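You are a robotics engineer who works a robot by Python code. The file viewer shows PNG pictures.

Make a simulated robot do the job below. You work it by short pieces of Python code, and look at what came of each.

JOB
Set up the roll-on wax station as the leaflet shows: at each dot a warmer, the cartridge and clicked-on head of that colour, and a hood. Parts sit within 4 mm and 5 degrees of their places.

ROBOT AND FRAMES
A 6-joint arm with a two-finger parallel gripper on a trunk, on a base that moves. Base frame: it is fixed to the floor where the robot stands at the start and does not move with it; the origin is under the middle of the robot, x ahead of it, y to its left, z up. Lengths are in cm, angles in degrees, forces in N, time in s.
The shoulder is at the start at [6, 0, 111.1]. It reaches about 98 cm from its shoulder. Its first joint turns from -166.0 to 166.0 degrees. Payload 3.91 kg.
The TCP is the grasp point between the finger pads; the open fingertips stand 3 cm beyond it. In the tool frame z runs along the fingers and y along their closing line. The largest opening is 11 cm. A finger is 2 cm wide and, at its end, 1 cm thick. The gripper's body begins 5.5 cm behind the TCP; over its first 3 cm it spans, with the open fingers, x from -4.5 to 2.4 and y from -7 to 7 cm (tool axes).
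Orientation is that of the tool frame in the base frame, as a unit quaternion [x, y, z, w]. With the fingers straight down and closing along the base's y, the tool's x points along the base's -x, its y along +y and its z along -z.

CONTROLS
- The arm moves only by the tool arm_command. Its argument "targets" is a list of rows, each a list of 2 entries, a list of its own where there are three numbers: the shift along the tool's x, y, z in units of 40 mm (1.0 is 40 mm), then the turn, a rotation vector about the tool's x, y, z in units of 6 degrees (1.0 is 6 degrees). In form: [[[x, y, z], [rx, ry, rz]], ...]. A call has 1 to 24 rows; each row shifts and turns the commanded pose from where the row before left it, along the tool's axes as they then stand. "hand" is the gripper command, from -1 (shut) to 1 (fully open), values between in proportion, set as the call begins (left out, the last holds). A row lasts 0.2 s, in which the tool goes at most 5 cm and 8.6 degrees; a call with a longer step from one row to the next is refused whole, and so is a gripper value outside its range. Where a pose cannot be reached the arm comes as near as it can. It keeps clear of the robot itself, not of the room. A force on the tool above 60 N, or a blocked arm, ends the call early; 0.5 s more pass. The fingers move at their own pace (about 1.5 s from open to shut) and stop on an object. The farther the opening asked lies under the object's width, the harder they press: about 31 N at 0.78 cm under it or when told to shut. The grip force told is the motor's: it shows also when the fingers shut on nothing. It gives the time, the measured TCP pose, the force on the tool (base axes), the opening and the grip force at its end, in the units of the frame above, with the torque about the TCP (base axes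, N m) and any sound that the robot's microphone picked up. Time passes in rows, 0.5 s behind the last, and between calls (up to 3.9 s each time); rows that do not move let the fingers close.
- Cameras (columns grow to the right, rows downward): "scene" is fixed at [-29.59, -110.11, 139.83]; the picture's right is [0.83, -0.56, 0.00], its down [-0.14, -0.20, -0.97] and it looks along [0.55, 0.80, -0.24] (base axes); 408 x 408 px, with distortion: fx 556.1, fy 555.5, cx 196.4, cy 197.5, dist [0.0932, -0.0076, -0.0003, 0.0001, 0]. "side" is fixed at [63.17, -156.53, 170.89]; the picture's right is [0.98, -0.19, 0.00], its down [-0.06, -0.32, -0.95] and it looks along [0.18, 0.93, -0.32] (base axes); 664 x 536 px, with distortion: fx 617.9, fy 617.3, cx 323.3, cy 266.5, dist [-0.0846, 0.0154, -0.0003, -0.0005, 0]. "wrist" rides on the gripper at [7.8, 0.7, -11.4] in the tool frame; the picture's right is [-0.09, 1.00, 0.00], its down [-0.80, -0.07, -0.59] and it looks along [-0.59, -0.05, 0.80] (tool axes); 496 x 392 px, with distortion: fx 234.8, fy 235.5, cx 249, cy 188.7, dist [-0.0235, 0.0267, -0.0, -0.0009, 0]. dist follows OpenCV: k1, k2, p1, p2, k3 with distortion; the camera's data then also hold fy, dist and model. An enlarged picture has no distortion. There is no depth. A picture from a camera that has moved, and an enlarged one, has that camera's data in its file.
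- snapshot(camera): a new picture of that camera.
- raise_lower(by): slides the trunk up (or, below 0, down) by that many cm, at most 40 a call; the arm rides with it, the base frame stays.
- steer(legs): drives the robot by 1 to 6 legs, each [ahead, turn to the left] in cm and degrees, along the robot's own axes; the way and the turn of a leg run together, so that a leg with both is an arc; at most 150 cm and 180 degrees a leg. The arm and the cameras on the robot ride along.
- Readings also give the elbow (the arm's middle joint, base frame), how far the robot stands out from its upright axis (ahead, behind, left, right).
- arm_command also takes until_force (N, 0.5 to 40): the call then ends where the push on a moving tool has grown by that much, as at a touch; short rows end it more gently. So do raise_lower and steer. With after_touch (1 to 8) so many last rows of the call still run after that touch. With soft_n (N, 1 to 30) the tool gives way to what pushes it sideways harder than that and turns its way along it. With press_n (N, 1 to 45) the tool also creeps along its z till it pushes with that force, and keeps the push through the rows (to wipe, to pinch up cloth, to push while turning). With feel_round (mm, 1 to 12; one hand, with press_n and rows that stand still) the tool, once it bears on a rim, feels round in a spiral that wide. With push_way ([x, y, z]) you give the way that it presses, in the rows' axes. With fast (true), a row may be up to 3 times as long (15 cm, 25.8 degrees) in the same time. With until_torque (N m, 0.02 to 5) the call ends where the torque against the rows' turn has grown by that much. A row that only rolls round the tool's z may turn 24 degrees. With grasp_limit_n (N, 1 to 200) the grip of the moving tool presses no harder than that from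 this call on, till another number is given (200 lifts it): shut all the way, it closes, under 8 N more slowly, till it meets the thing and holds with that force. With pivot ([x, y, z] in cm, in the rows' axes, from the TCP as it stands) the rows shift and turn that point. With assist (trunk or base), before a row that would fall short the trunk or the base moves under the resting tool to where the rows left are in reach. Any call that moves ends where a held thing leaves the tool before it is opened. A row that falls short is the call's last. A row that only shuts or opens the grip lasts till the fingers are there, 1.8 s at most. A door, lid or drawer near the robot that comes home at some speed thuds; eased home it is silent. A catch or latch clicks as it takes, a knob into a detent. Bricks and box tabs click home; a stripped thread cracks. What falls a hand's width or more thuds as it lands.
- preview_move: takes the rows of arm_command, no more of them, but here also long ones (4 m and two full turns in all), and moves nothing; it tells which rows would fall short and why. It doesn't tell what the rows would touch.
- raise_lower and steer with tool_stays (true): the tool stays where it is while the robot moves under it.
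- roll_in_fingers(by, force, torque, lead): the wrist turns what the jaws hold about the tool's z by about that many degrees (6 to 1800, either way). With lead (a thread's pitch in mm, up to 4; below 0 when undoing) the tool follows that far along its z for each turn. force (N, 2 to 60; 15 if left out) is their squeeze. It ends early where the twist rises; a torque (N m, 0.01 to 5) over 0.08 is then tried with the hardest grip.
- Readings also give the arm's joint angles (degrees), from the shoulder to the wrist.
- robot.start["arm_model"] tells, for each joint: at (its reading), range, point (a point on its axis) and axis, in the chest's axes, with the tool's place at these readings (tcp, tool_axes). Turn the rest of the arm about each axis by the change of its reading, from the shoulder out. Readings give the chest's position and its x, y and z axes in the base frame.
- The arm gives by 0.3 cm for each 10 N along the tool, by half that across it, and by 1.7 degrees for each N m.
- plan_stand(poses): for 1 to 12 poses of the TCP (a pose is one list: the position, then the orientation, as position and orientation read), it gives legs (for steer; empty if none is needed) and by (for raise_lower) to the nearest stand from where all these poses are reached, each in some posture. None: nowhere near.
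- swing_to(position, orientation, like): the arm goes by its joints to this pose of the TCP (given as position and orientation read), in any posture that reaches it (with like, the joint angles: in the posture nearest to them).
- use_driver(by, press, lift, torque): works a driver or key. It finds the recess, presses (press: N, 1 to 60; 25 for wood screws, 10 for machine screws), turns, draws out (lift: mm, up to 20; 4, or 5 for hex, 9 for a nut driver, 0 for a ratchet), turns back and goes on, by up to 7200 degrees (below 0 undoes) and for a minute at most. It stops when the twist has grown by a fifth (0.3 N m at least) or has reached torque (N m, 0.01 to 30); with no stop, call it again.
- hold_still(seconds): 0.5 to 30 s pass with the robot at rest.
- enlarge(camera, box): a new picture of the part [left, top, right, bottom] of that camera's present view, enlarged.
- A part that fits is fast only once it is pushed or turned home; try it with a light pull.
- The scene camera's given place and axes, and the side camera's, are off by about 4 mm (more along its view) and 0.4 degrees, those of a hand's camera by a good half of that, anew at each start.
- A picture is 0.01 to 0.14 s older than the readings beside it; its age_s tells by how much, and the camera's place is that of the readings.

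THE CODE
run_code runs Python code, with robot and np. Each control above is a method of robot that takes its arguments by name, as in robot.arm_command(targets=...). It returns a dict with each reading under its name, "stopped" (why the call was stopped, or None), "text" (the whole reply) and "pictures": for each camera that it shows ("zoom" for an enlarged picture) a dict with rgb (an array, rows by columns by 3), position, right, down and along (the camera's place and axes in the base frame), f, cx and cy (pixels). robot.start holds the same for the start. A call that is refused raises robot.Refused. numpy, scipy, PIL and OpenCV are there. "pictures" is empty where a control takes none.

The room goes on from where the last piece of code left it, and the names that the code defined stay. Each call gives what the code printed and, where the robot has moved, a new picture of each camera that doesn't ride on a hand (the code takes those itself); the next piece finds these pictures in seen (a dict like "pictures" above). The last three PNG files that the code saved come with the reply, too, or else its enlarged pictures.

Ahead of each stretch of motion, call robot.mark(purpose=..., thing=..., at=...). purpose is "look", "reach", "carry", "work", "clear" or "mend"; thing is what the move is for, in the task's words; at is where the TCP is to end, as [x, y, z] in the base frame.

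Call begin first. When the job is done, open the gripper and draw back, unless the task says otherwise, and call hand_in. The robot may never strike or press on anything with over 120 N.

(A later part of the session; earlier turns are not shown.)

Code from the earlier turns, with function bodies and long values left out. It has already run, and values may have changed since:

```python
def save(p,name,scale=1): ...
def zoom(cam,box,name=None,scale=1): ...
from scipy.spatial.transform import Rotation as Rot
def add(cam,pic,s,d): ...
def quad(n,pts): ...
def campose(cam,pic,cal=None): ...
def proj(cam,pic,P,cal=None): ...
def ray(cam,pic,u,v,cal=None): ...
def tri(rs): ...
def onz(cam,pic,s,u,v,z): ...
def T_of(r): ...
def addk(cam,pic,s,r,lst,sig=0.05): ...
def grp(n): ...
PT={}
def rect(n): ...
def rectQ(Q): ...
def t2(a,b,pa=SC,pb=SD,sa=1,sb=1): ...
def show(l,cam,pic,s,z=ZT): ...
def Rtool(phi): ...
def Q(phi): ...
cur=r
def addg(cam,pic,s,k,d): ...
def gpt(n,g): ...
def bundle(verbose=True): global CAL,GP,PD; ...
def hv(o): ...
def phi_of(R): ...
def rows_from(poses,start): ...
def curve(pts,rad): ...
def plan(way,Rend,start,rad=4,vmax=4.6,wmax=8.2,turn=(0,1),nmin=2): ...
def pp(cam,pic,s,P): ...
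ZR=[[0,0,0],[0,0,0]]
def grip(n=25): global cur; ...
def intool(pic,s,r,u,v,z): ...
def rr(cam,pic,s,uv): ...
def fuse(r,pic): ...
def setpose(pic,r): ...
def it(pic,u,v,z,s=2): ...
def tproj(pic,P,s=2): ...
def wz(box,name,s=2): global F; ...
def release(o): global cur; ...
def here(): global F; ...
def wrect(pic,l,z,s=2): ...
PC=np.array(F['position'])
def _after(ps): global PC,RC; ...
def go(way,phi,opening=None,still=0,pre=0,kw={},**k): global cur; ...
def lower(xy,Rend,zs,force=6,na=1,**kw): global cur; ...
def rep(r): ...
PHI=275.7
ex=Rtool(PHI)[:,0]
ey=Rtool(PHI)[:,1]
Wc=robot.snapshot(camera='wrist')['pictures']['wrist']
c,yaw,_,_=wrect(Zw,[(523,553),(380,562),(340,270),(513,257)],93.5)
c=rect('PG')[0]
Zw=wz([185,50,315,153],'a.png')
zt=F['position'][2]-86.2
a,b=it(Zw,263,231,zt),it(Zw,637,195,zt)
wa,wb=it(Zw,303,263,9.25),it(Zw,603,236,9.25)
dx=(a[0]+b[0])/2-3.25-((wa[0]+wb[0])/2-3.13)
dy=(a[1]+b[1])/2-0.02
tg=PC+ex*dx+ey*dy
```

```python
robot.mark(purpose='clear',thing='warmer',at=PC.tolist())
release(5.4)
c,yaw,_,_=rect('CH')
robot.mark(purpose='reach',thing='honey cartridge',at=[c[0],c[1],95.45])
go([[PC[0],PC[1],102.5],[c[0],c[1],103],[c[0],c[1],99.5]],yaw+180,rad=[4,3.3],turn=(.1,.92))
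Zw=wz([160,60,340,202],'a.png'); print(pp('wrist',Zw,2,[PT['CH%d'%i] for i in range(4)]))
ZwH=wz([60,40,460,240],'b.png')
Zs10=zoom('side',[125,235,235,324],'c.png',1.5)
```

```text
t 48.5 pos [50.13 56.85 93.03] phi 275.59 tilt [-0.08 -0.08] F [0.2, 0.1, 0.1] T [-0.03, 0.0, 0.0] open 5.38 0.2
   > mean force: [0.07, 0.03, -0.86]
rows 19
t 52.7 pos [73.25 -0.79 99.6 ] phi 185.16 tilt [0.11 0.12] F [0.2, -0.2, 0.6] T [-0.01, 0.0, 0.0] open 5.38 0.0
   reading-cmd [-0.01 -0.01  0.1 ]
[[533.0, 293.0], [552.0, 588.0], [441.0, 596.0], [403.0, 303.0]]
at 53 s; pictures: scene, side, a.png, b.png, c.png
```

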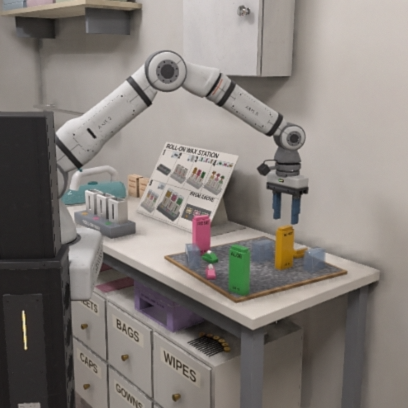

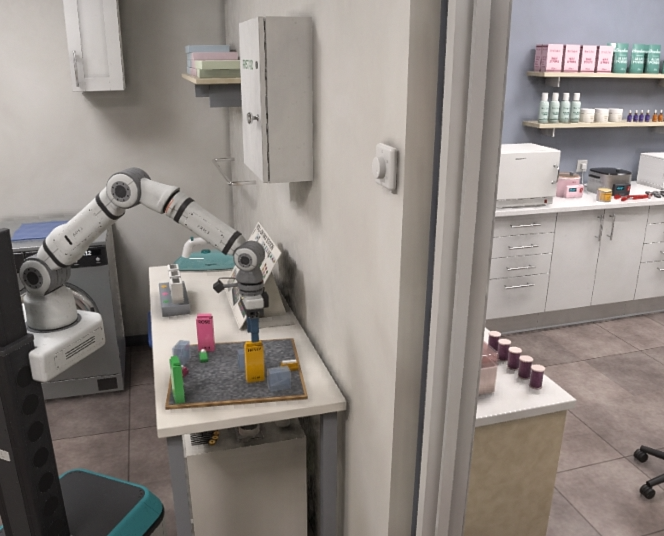

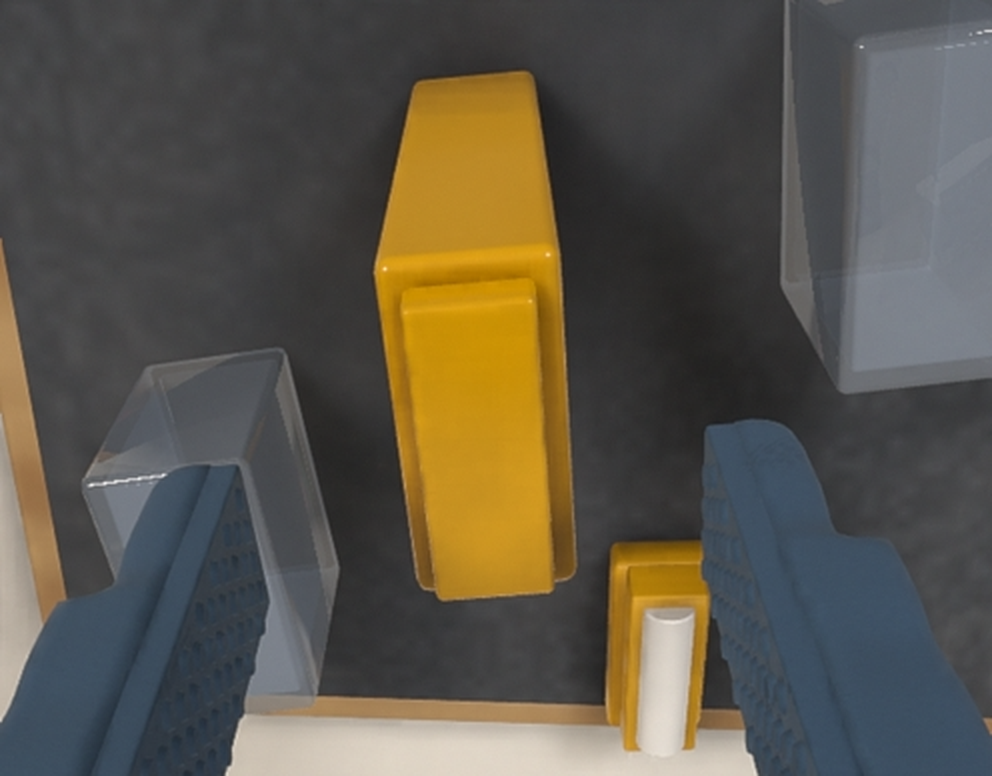

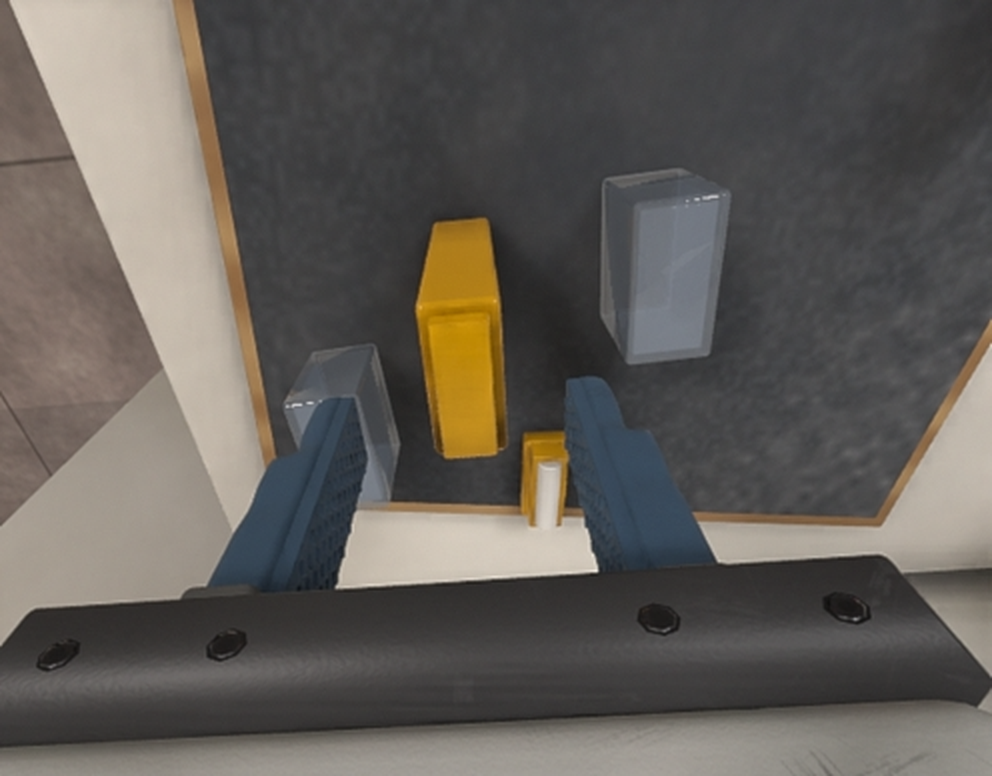

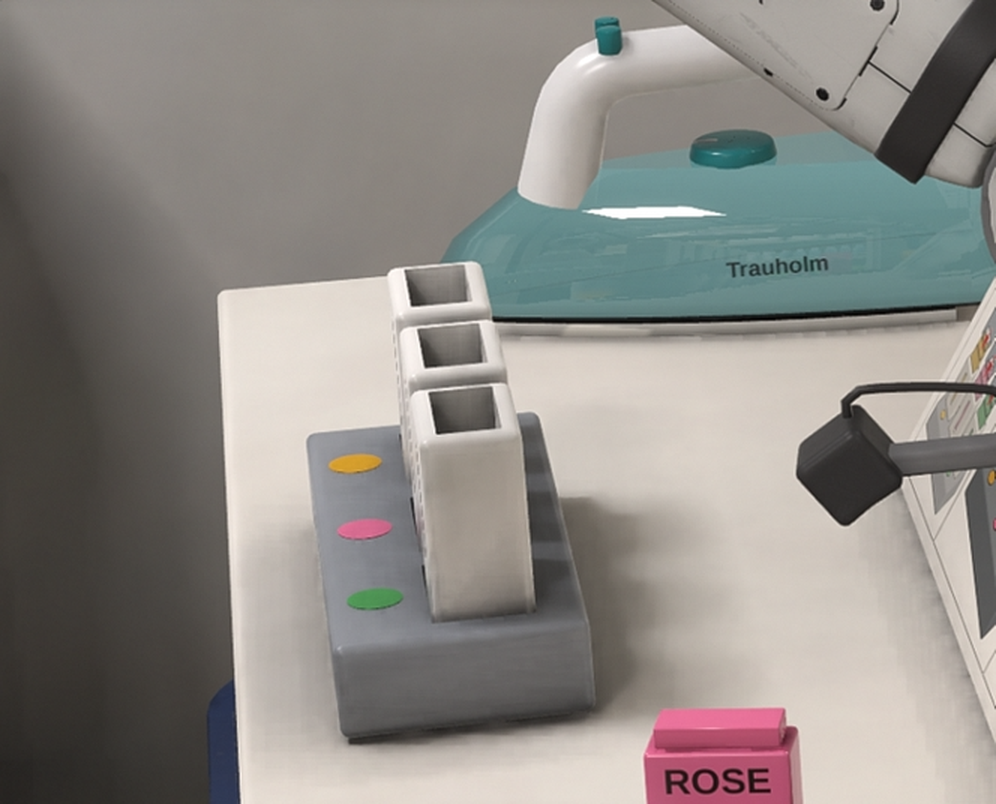

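```python
ZwHo=Zw
print('neck',wrect(Zw,[(536,296),(554,593),(438,602),(401,306)],94.92))
print('shoulder',wrect(Zw,[(560,252),(577,579),(418,591),(374,267)],94.12))
print('bottom',[onz('wrist',Zw,2,u,v,83.2) for u,v in [(413,80),(533,70)]])
print('hood2',wrect(ZwH,[(732,191),(711,356),(626,365),(632,203)],88.75))
Zc10=zoom('scene',[70,172,138,240],'c.png',2.4)
c,yaw,_,_=wrect(Zw,[(536,296),(554,593),(438,602),(401,306)],94.92)
robot.mark(purpose='reach',thing='honey cartridge',at=[c[0],c[1],95.45])
go([[c[0],c[1],95.45]],yaw+180,nmin=4,turn=(0,.6))
grip(25)
Zw0=wz([160,60,340,202],'a.png'); print(F['position'])
```

```text
neck (array([73.34, -0.78, 94.92]), 4.9, 4.33, 1.68)
shoulder (array([73.35, -0.78, 94.12]), 5.0, 4.87, 2.39)
bottom [array([70.91, -2.16, 83.2 ]), array([70.72,  0.18, 83.2 ])]
hood2 (array([71.94,  6.87, 88.75]), 7.3, 5.83, 3.31)
rows 4
t 54.0 pos [73.17 -0.66 95.6 ] phi 185.16 tilt [0.11 0.01] F [0.2, -0.8, 0.2] T [0.04, 0.02, 0.01] open 5.38 0.0
   reading-cmd [-0.17  0.12  0.15]
t 55.7 pos [73.19 -0.67 95.57] phi 185.16 tilt [0.11 0.01] F [0.1, 0.5, 0.2] T [-0.01, 0.04, 0.0] open 2.36 23.4
   > mean force: [-0.08, 0.3, 0.2]
[73.28 -0.79 95.57]
at 56 s; pictures: scene, side, c.png, a.png
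```

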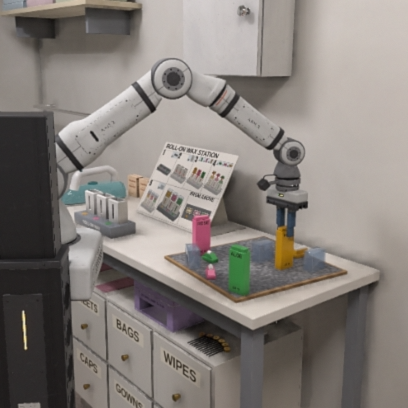

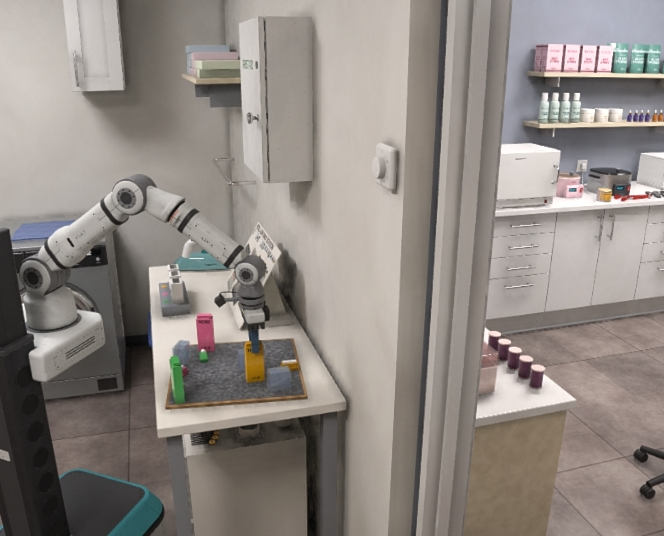

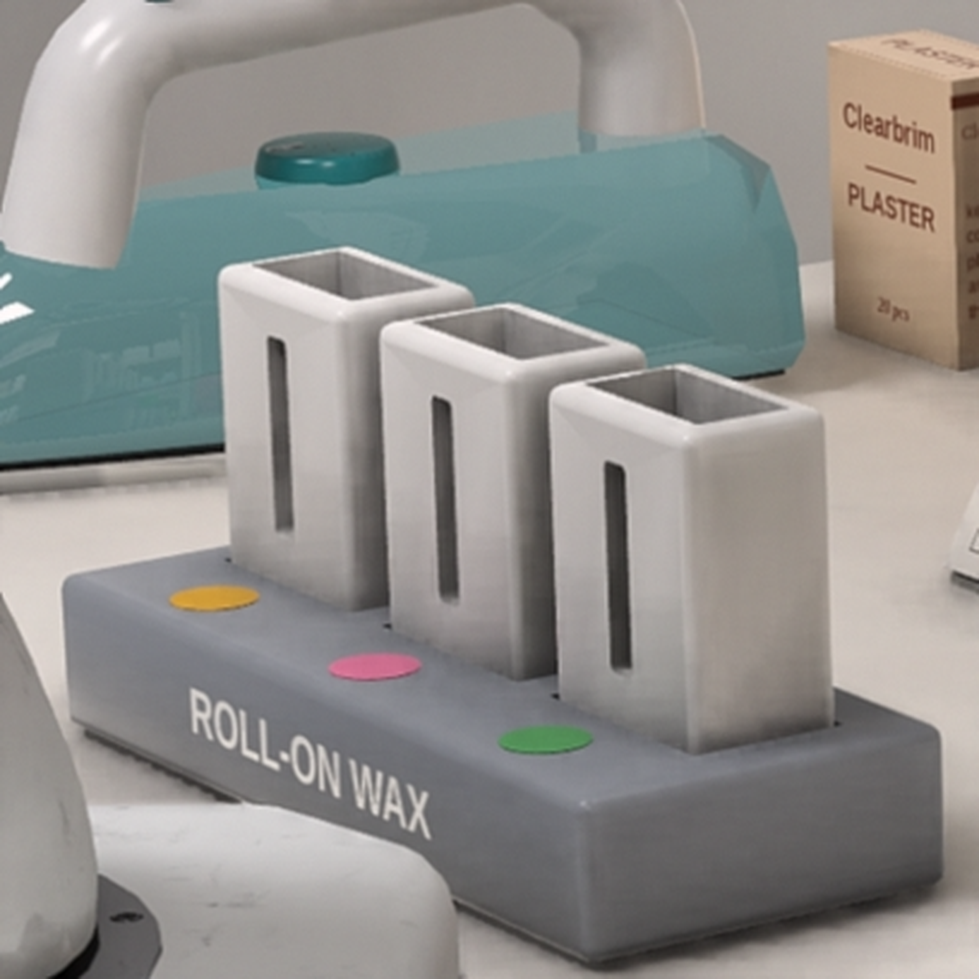

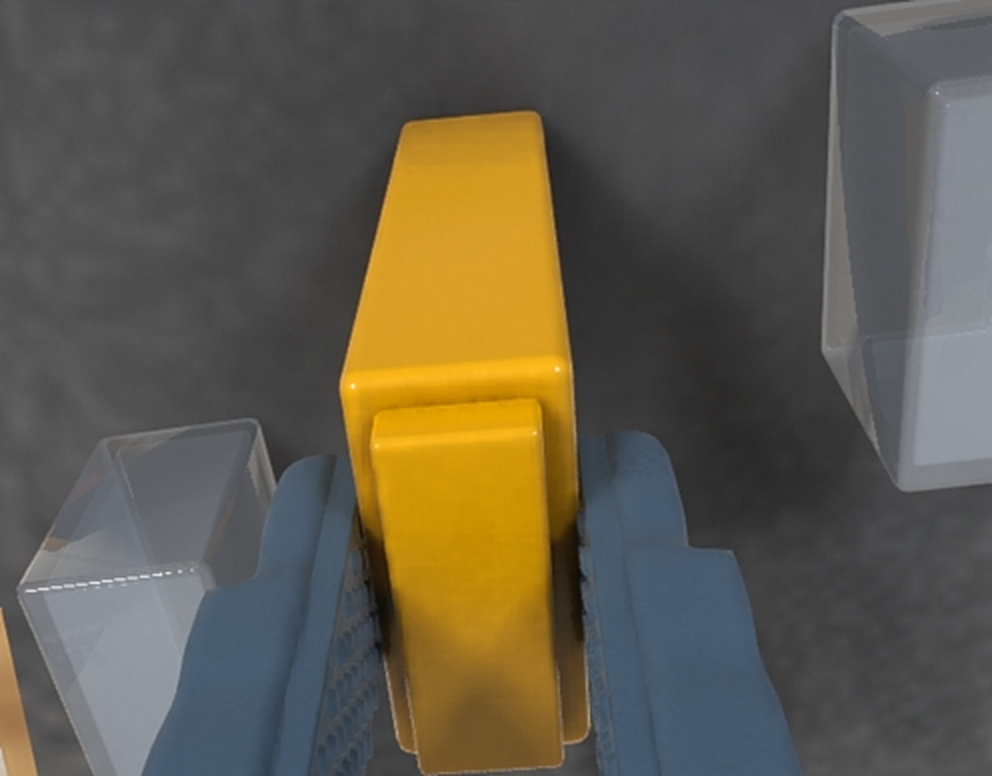

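```python
WO={}
for n,a,b in [('Y',[(251,263),(339,251),(439,287),(350,300)],[(402,269),(464,264),(469,301),(410,307)]),
              ('P',[(412,321),(503,307),(609,348),(519,361)],[(416,328),(479,323),(485,362),(423,368)]),
              ('G',[(582,383),(677,367),(790,408),(697,422)],[(427,391),(493,387),(500,428),(436,434)])]:
    Qs=np.array([onz('side',Zs10,1.5,*v,93.95) for v in b]); Qc=np.array([onz('scene',Zc10,2.4,*v,93.95) for v in a])
    Qt=np.array([t2(u,v,Zc10,Zs10,2.4,1.5)[0] for u,v in zip(a,b)]); WO[n]=rectQ(Qt); print(n,WO[n],rect('P'+n)[0])
print('neck',rectQ(np.array([it(Zw0,u,v,0.65) for u,v in [(543,428),(565,768),(420,777),(370,443)]])),'bottom',it(Zw0,403,122,12.35),it(Zw0,540,110,12.35))
tg=rect('PY')[0]
robot.mark(purpose='carry',thing='honey cartridge',at=[tg[0],tg[1],97.6])
go([[PC[0],PC[1],110],[tg[0],tg[1],110],[tg[0],tg[1],107.1]],PHI,rad=[5,2.9],turn=(.12,.92),still=0)
Zw=wz([195,45,295,124],'a.png'); print(F['position'])
```

```text
Y (array([48.5 , 72.79, 93.93]), 95.5, 5.09, 2.53) [48.62 72.87 86.2 ]
P (array([49.37, 64.91, 93.9 ]), 95.2, 5.13, 2.53) [49.4  64.91 86.2 ]
G (array([50.17, 56.87, 93.92]), 95.1, 5.11, 2.54) [50.19 56.93 86.2 ]
neck (array([ 0.03, -0.  ,  0.65]), 0.1, 4.3, 1.71) bottom [ 2.6  -1.1  12.35] [ 2.59  1.23 12.35]
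rows 24
t 60.9 pos [ 48.53  73.06 106.98] phi 275.51 tilt [ 0.08 -0.08] F [0.0, 0.8, -0.5] T [0.01, 0.02, 0.02] open 2.36 23.5
   reading-cmd [-0.09  0.19 -0.12]
[ 48.57  73.04 106.99]
at 61 s; pictures: scene, side, a.png
```

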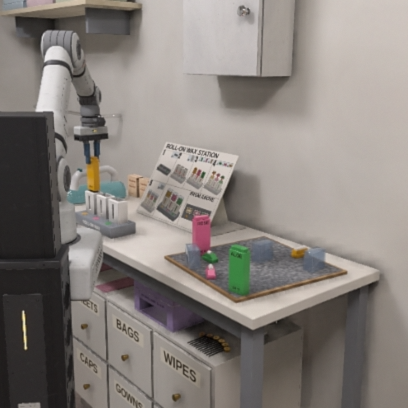

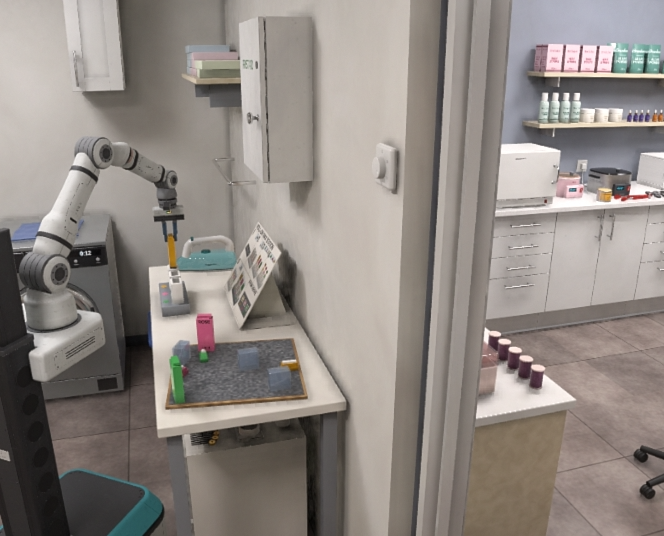

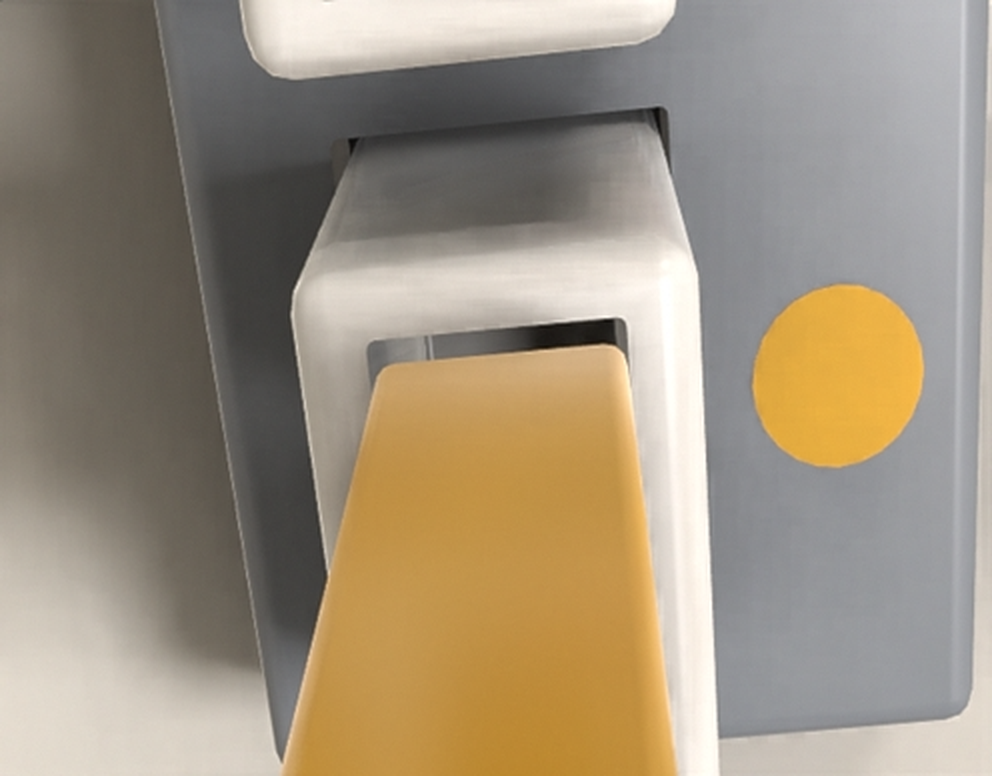

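```python
zt=F['position'][2]-93.93
a,b=it(Zw,365,341,zt),it(Zw,627,316,zt); wa,wb=it(Zw,378,366,12.35),it(Zw,625,343,12.35); print(a,b,wa,wb)
dx=(a[0]+b[0])/2-0.08-((wa[0]+wb[0])/2); dy=(a[1]+b[1])/2-(wa[1]+wb[1])/2; print(dx,dy)
Zs=zoom('side',[120,205,230,294],'b.png',1.5)
Zc=zoom('scene',[62,140,130,208],'c.png',2.4)
```

```text
[ 2.68 -1.26 13.06] [ 2.68  1.28 13.06] [ 2.59 -1.11 12.35] [ 2.59  1.24 12.35]
0.008015939718261311 -0.05334058199592573
at 61 s; pictures: b.png, c.png
```

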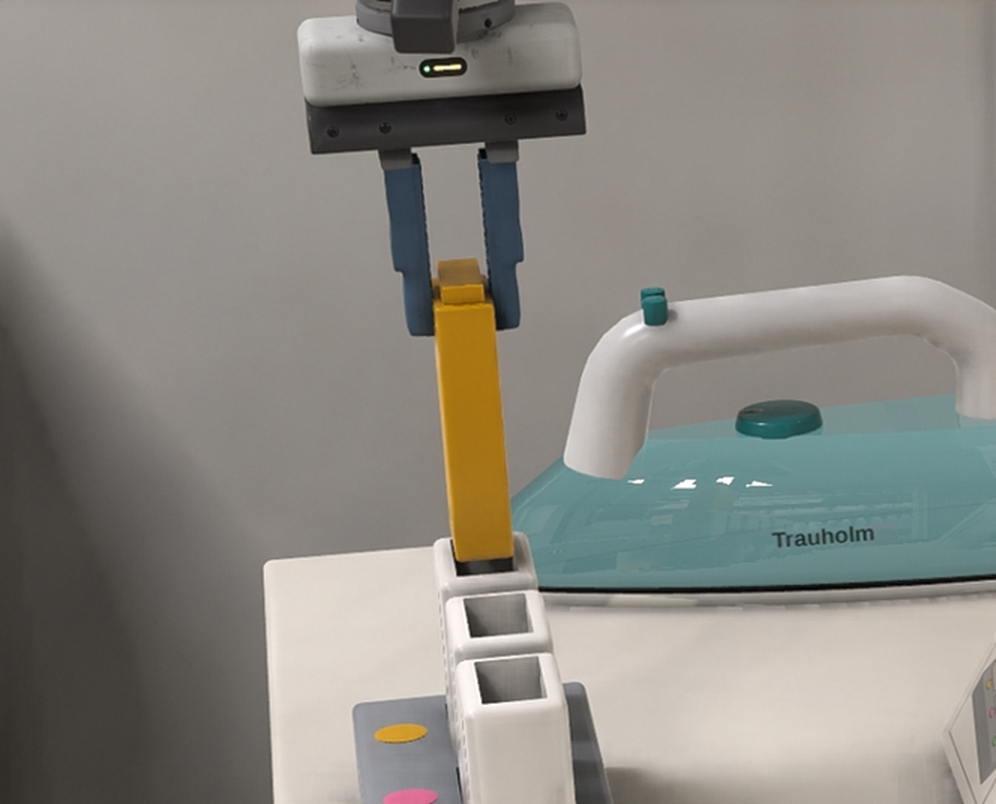

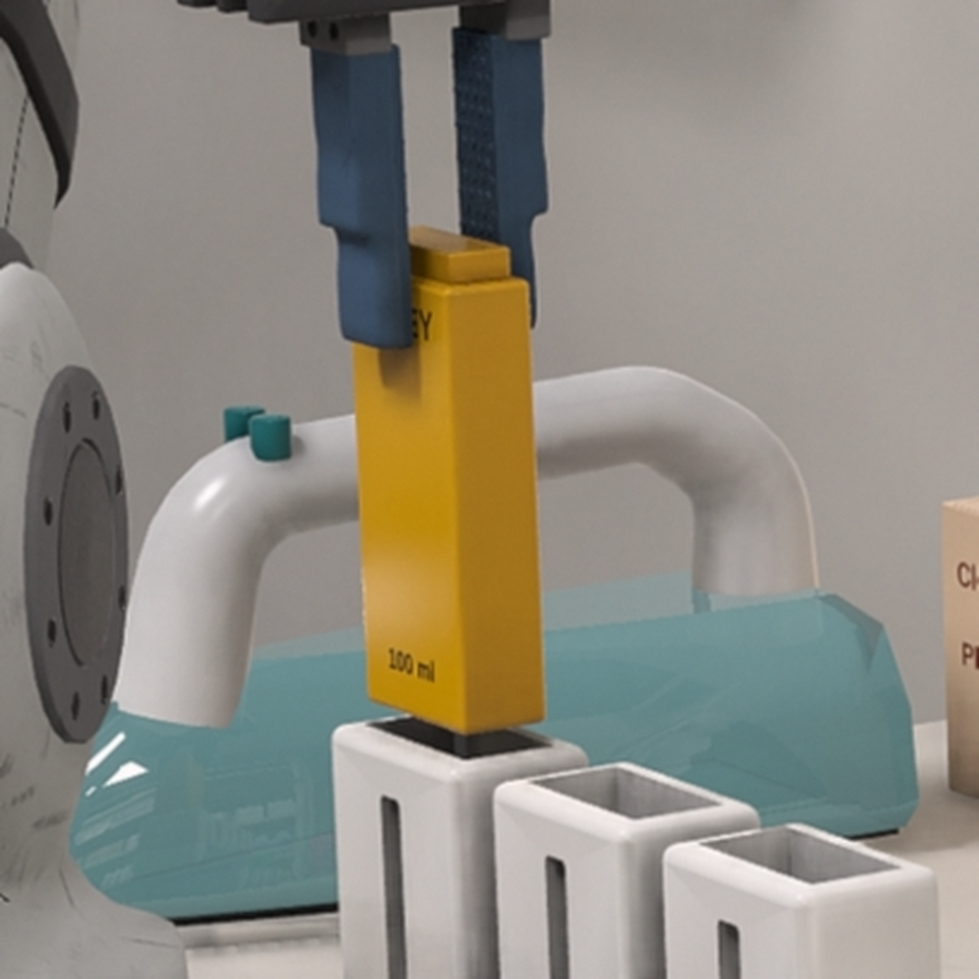

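```python
tg=PC+ex*dx+ey*dy
lower(tg,PHI,[106.9,106.7,106.5,106.25,105.9,104,102,100,98.5,98.15,97.9,97.7,97.5,97.35,97.2,97.05,96.9,96.75,96.6],force=6)
Zs=zoom('side',[125,225,235,314],'b.png',1.5)
Zc=zoom('scene',[66,160,134,228],'c.png',2.4)
```

```text
t 67.0 pos [48.59 72.95 97.37] phi 275.51 tilt [0.08 0.08] F [-0.2, -0.6, 1.8] T [0.07, -0.01, 0.03] open 2.36 23.5
   > stopped in row 17: the force on the tool changed by as much as was asked; the commanded pose now lies on the row's line, as far along as the tool got
   !! stopped
   reading-cmd [-0.08  0.09  0.  ]
at 67 s; pictures: scene, side, b.png, c.png
```

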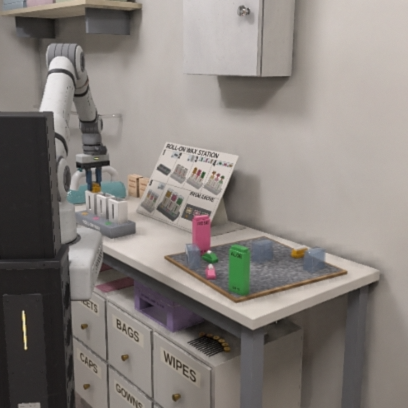

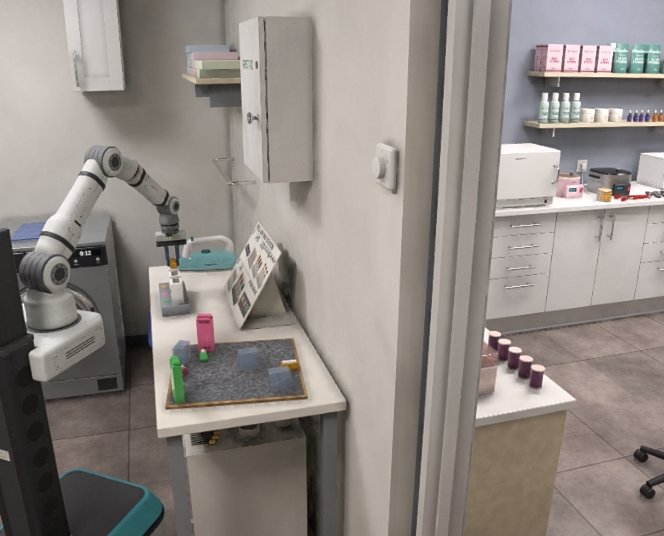

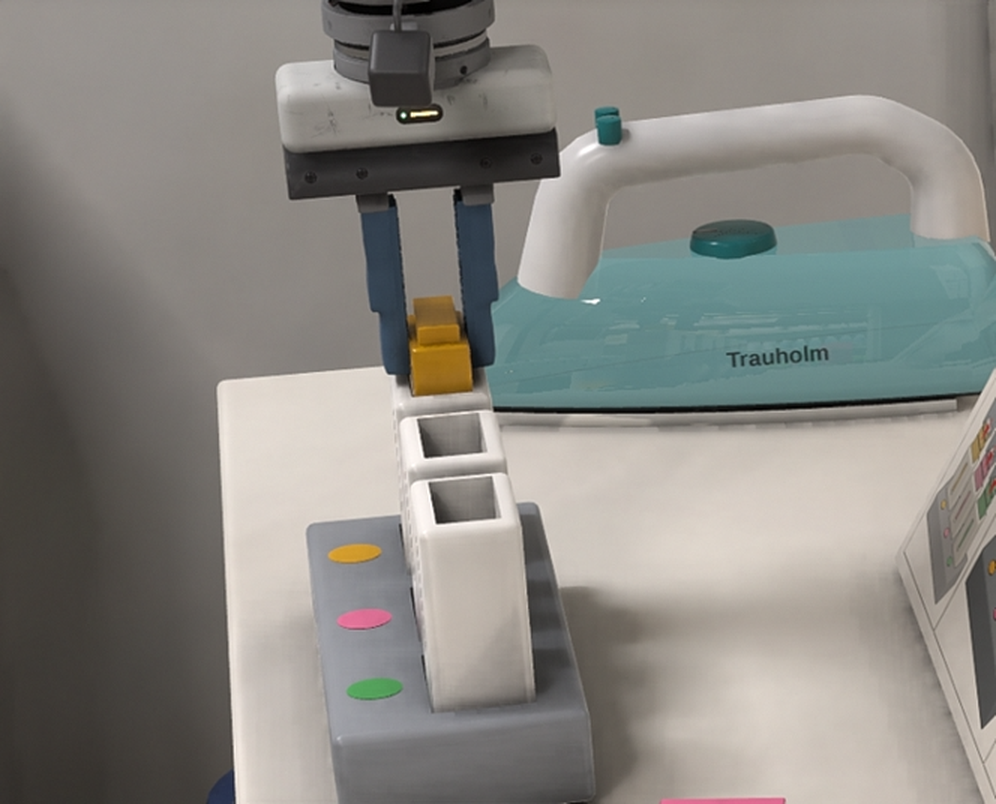

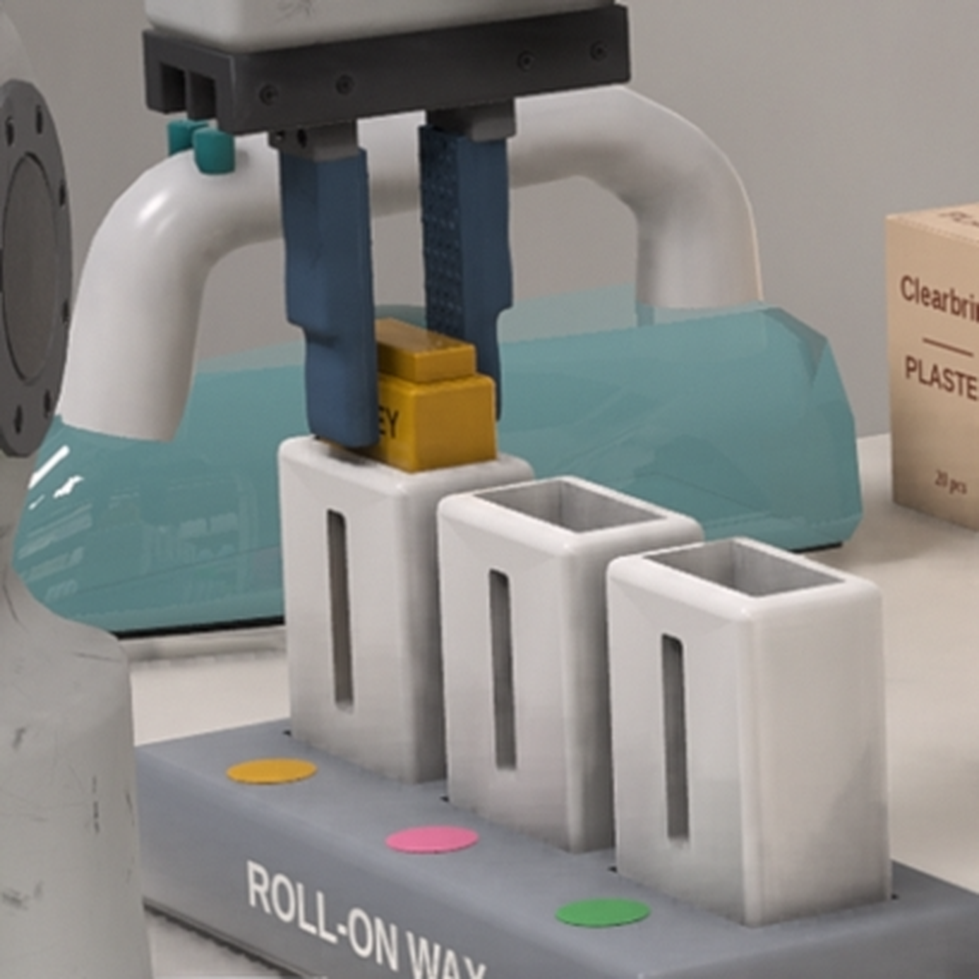

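```python
robot.mark(purpose='clear',thing='honey cartridge',at=PC.tolist())
release(4.6)
c,yaw,_,_=rect('CR')
robot.mark(purpose='reach',thing='rose cartridge',at=[c[0],c[1],95.5])
go([[PC[0],PC[1],104],[c[0],c[1],102.5],[c[0],c[1],99.4]],yaw+180,rad=[3.3,3],turn=(.08,.94))
Zw=wz([160,60,340,202],'a.png'); print(pp('wrist',Zw,2,[PT['CR%d'%i] for i in range(4)]))
```

```text
t 67.8 pos [48.6  72.97 97.34] phi 275.51 tilt [ 0.08 -0.08] F [0.0, 0.0, -1.1] T [0.03, -0.04, -0.01] open 4.62 0.2
   > mean force: [-0.17, -0.18, 0.51]
rows 17
t 71.8 pos [ 59.84  22.01 101.34] phi 351.40 tilt [ 0.26 -1.17] F [-0.3, -0.1, -0.1] T [0.0, 0.0, -0.03] open 4.62 0.0
   > out of reach, approached as far as the arm can: row 16 (row 16: joint 6 at its end (1 is at the shoulder); short by 1.2 cm and 1.0 degrees)
   reading-cmd [-0.15  0.92  1.94]
[[496.0, 519.0], [465.0, 240.0], [578.0, 219.0], [592.0, 510.0]]
at 72 s; pictures: scene, side, a.png
```

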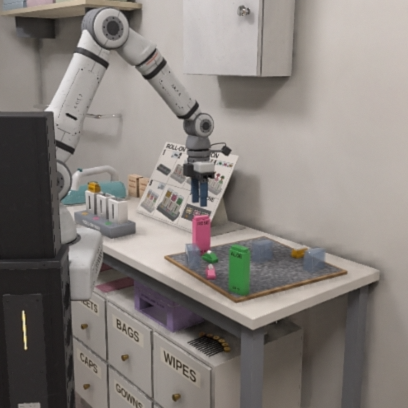

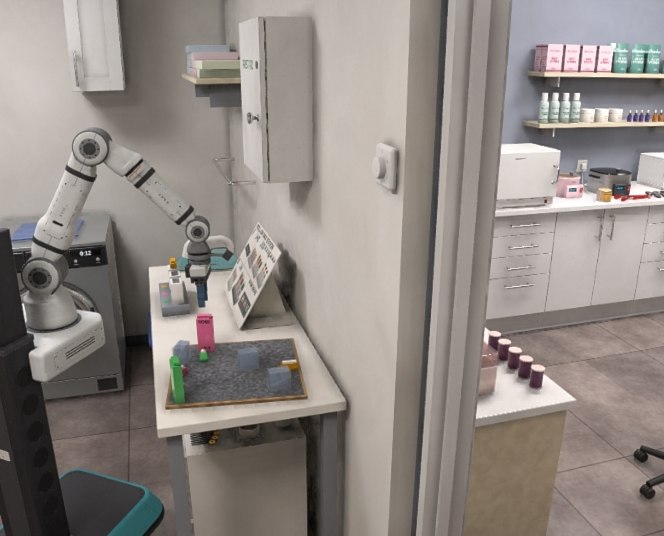

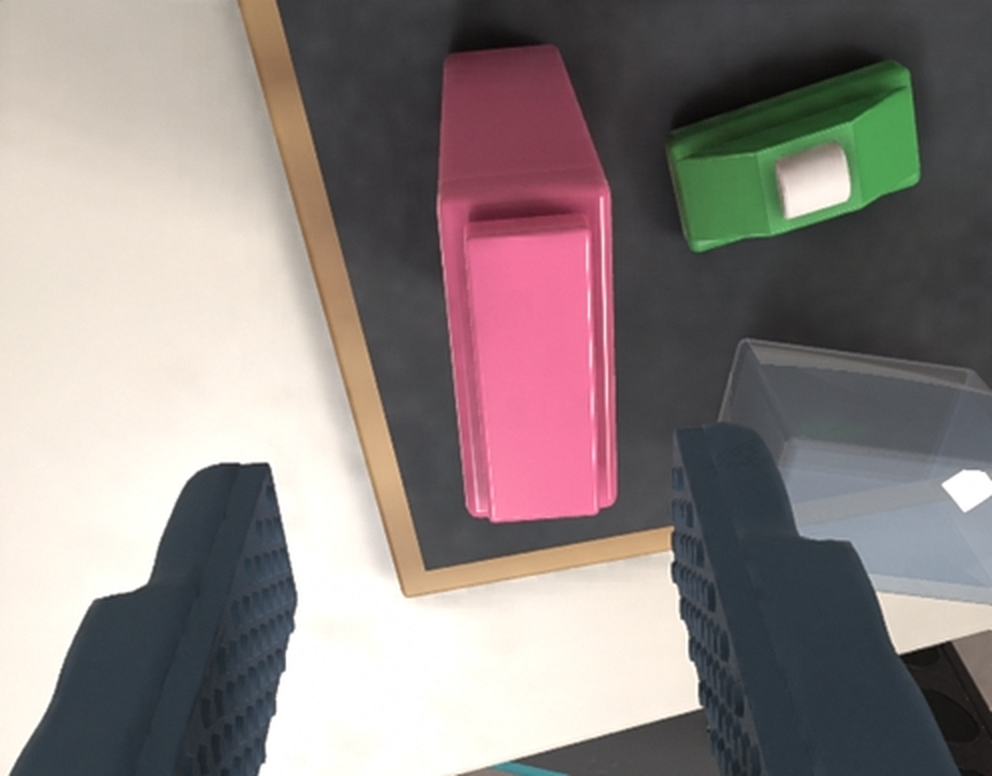

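```python
print(cur['text']); print(F, np.degrees(T_of(F)[1][:2,2]),phi_of(T_of(F)[1]))
ZwR=Zw
print('neck',wrect(Zw,[(589,229),(598,516),(490,522),(467,238)],94.92))
pv=robot.preview_move(targets=[ZR]); print({k:v for k,v in pv.items() if k!='pictures'})
st=T_of(F)
for ph in (352,351,350,349.5,349,348):
    ps=plan([[c[0],c[1],99],[c[0],c[1],95.5]],Rtool(ph),st,rad=2,nmin=4,turn=(0,.4))
    print(ph,robot.preview_move(targets=rows_from(ps,st))['text'])
```

```text
clock: 71.8
position: [59.84, 22.01, 101.34]
orientation: [0.997, -0.075, 0.003, 0.01]
ft_force: [-0.3, -0.1, -0.1]
ft_torque: [0.0, 0.0, -0.03]
opening: 4.62
finger_force: 0.0
joint angles: [61.5, 21.0, 0.0, 117.5, -1.9, 41.3, -172.3]
elbow: [32.38, 23.37, 146.96]
out of reach, approached as far as the arm can: row 16 (row 16: joint 6 at its end (1 is at the shoulder); short by 1.2 cm and 1.0 degrees)
joints allow a turn about the tool's z of: [340.0, 0.0]
trunk travel left (down, up): [-53.6, 7.4]
robot x, y, heading: [11.45, 18.65, 59.4]
stands out: [33.5, 26.0, 26.3, 49.9]
chest position: [11.45, 19.13, 111.02]
chest axes: [[0.5107, 0.8598, 0.0], [-0.8598, 0.5107, 0.0], [0.0001, 0.0, 1.0]]
{'position': array([ 59.83,  22.05, 101.34]), 'orientation': array([ 1.  , -0.07,  0.  ,  0.01])} [ 0.28 -1.22] 351.4136508168156
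neck (array([59.91, 21.06, 94.92]), 170.6, 4.28, 1.64)
{'stopped': None, 'text': 'every row is in reach', 'every row is in reach': ''}
352 would fall short: row 2 (row 2: joint 6 at its end (1 is at the shoulder); short by 1.0 cm and 2.0 degrees; no clear posture reaches the last pose from here; it does with the base 10.0 cm ahead and 0.0 to the left; it does with the tool turned by [15.0, -2.0, 0.0] degrees about the base axes; with assist the robot looks for a place from which the rows are in reach)
351 every row is in reach
350 every row is in reach
349.5 every row is in reach
349 every row is in reach
348 every row is in reach
at 72 s; pictures: scene, side
```

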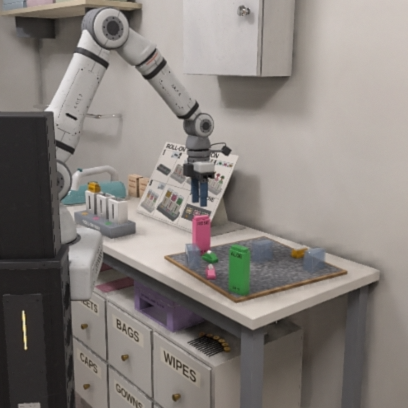

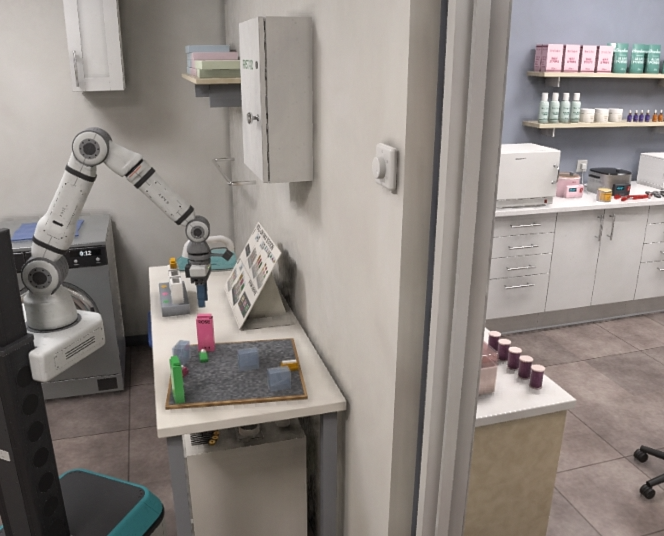

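```python
PC,RC=T_of(F); c=np.array([59.93,21.07,95.5])
robot.mark(purpose='reach',thing='rose cartridge',at=c.tolist())
go([[c[0],c[1],99.2]],347.6,nmin=2)
st=here(); print(st[0]-PC,np.degrees(st[1][:2,2]),phi_of(st[1]),cur['joint angles'])
if np.linalg.norm(st[0]-PC)<0.3 and np.abs(np.degrees(st[1][:2,2])).max()<0.5:
    go([c],347.6,nmin=4)
    Zw=wz([160,60,340,202],'a.png'); print(F['position'],np.degrees(T_of(F)[1][:2,2]),phi_of(T_of(F)[1]))
```

```text
rows 2
t 72.8 pos [59.9  21.02 99.23] phi 347.71 tilt [-0.47 -0.06] F [0.0, 0.1, -0.3] T [0.03, -0.01, -0.01] open 4.62 0.2
   reading-cmd [-0.03 -0.05  0.03]
[-0.04  0.04  0.04] [-0.36 -0.01] 347.73160011265156 [63.2, 23.7, 0.0, 117.6, 0.0, 39.0, -171.6]
rows 4
t 73.8 pos [59.88 21.03 95.51] phi 347.71 tilt [-0.47 -0.06] F [1.0, -1.2, -0.3] T [0.02, 0.01, -0.02] open 4.62 0.0
   reading-cmd [-0.05 -0.04  0.01]
[59.9  21.05 95.46] [-0.34 -0.08] 347.67236781201234
at 74 s; pictures: scene, side, a.png
```

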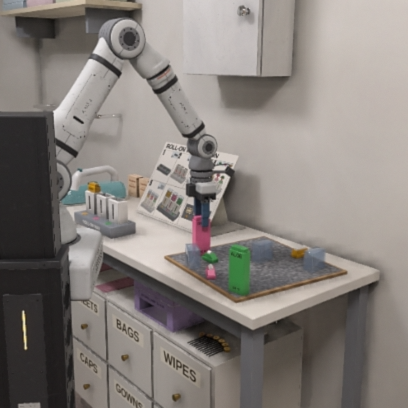

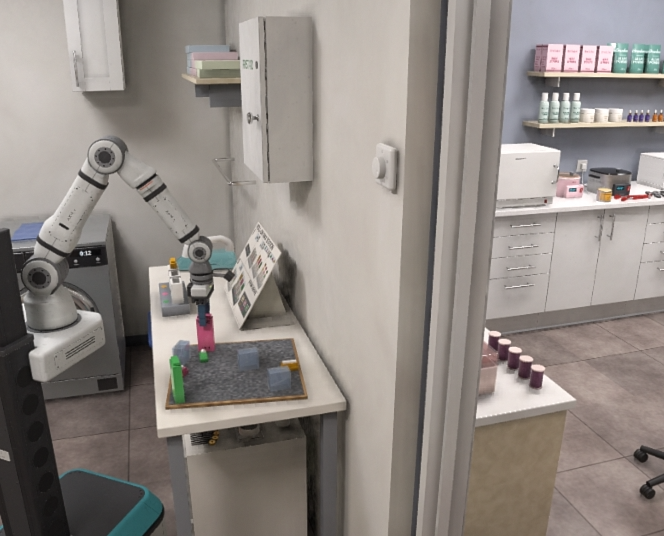

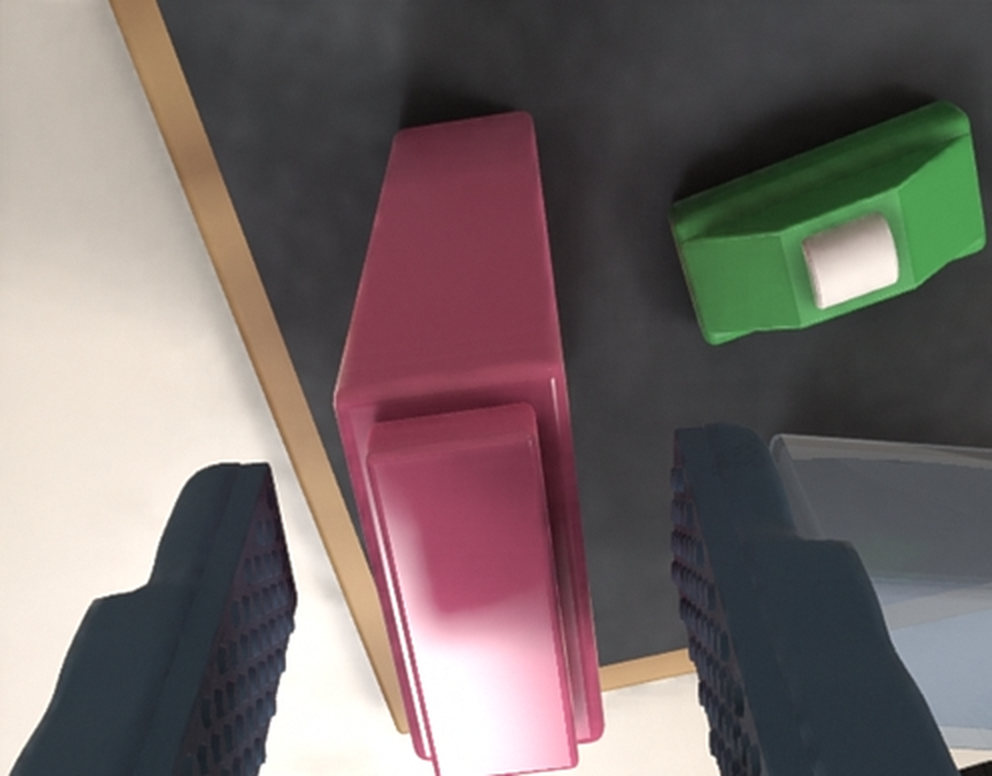

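```python
RC=Rot.from_rotvec(np.radians([-0.03,0.22,0])).as_matrix()@RC; print(np.degrees(RC[:2,2]))
grip(25)
Zw0=wz([160,60,340,202],'b.png'); print(F['position']); zg=F['position'][2]
assert 2.25<cur['opening']<2.45
tg=rect('PP')[0]+np.array([0.03,-0.05,0])
robot.mark(purpose='carry',thing='rose cartridge',at=[tg[0],tg[1],97.3])
go([[PC[0],PC[1],107],[tg[0],tg[1],110],[tg[0],tg[1],107.0]],PHI,rad=[6,2.9],turn=(.03,.9),still=1)
Zw=wz([195,45,295,124],'a.png'); print(F['position'],np.degrees(T_of(F)[1][:2,2]))
```

```text
[-0.22 -0.03]
t 75.2 pos [59.86 21.05 95.5 ] phi 347.71 tilt [-0.46  0.05] F [0.2, -0.1, -0.2] T [0.03, 0.03, 0.0] open 2.35 23.5
   > mean force: [-0.22, 0.06, 0.28]
[59.87 21.08 95.45]
rows 17
t 78.7 pos [ 49.32  64.85 106.98] phi 275.84 tilt [-0.01  0.16] F [0.6, 0.2, -0.8] T [0.0, 0.01, 0.0] open 2.35 24.0
   reading-cmd [-0.11 -0.01 -0.02]
[ 49.33  64.81 107.01] [-0.01  0.12]
at 79 s; pictures: scene, side, b.png, a.png
```

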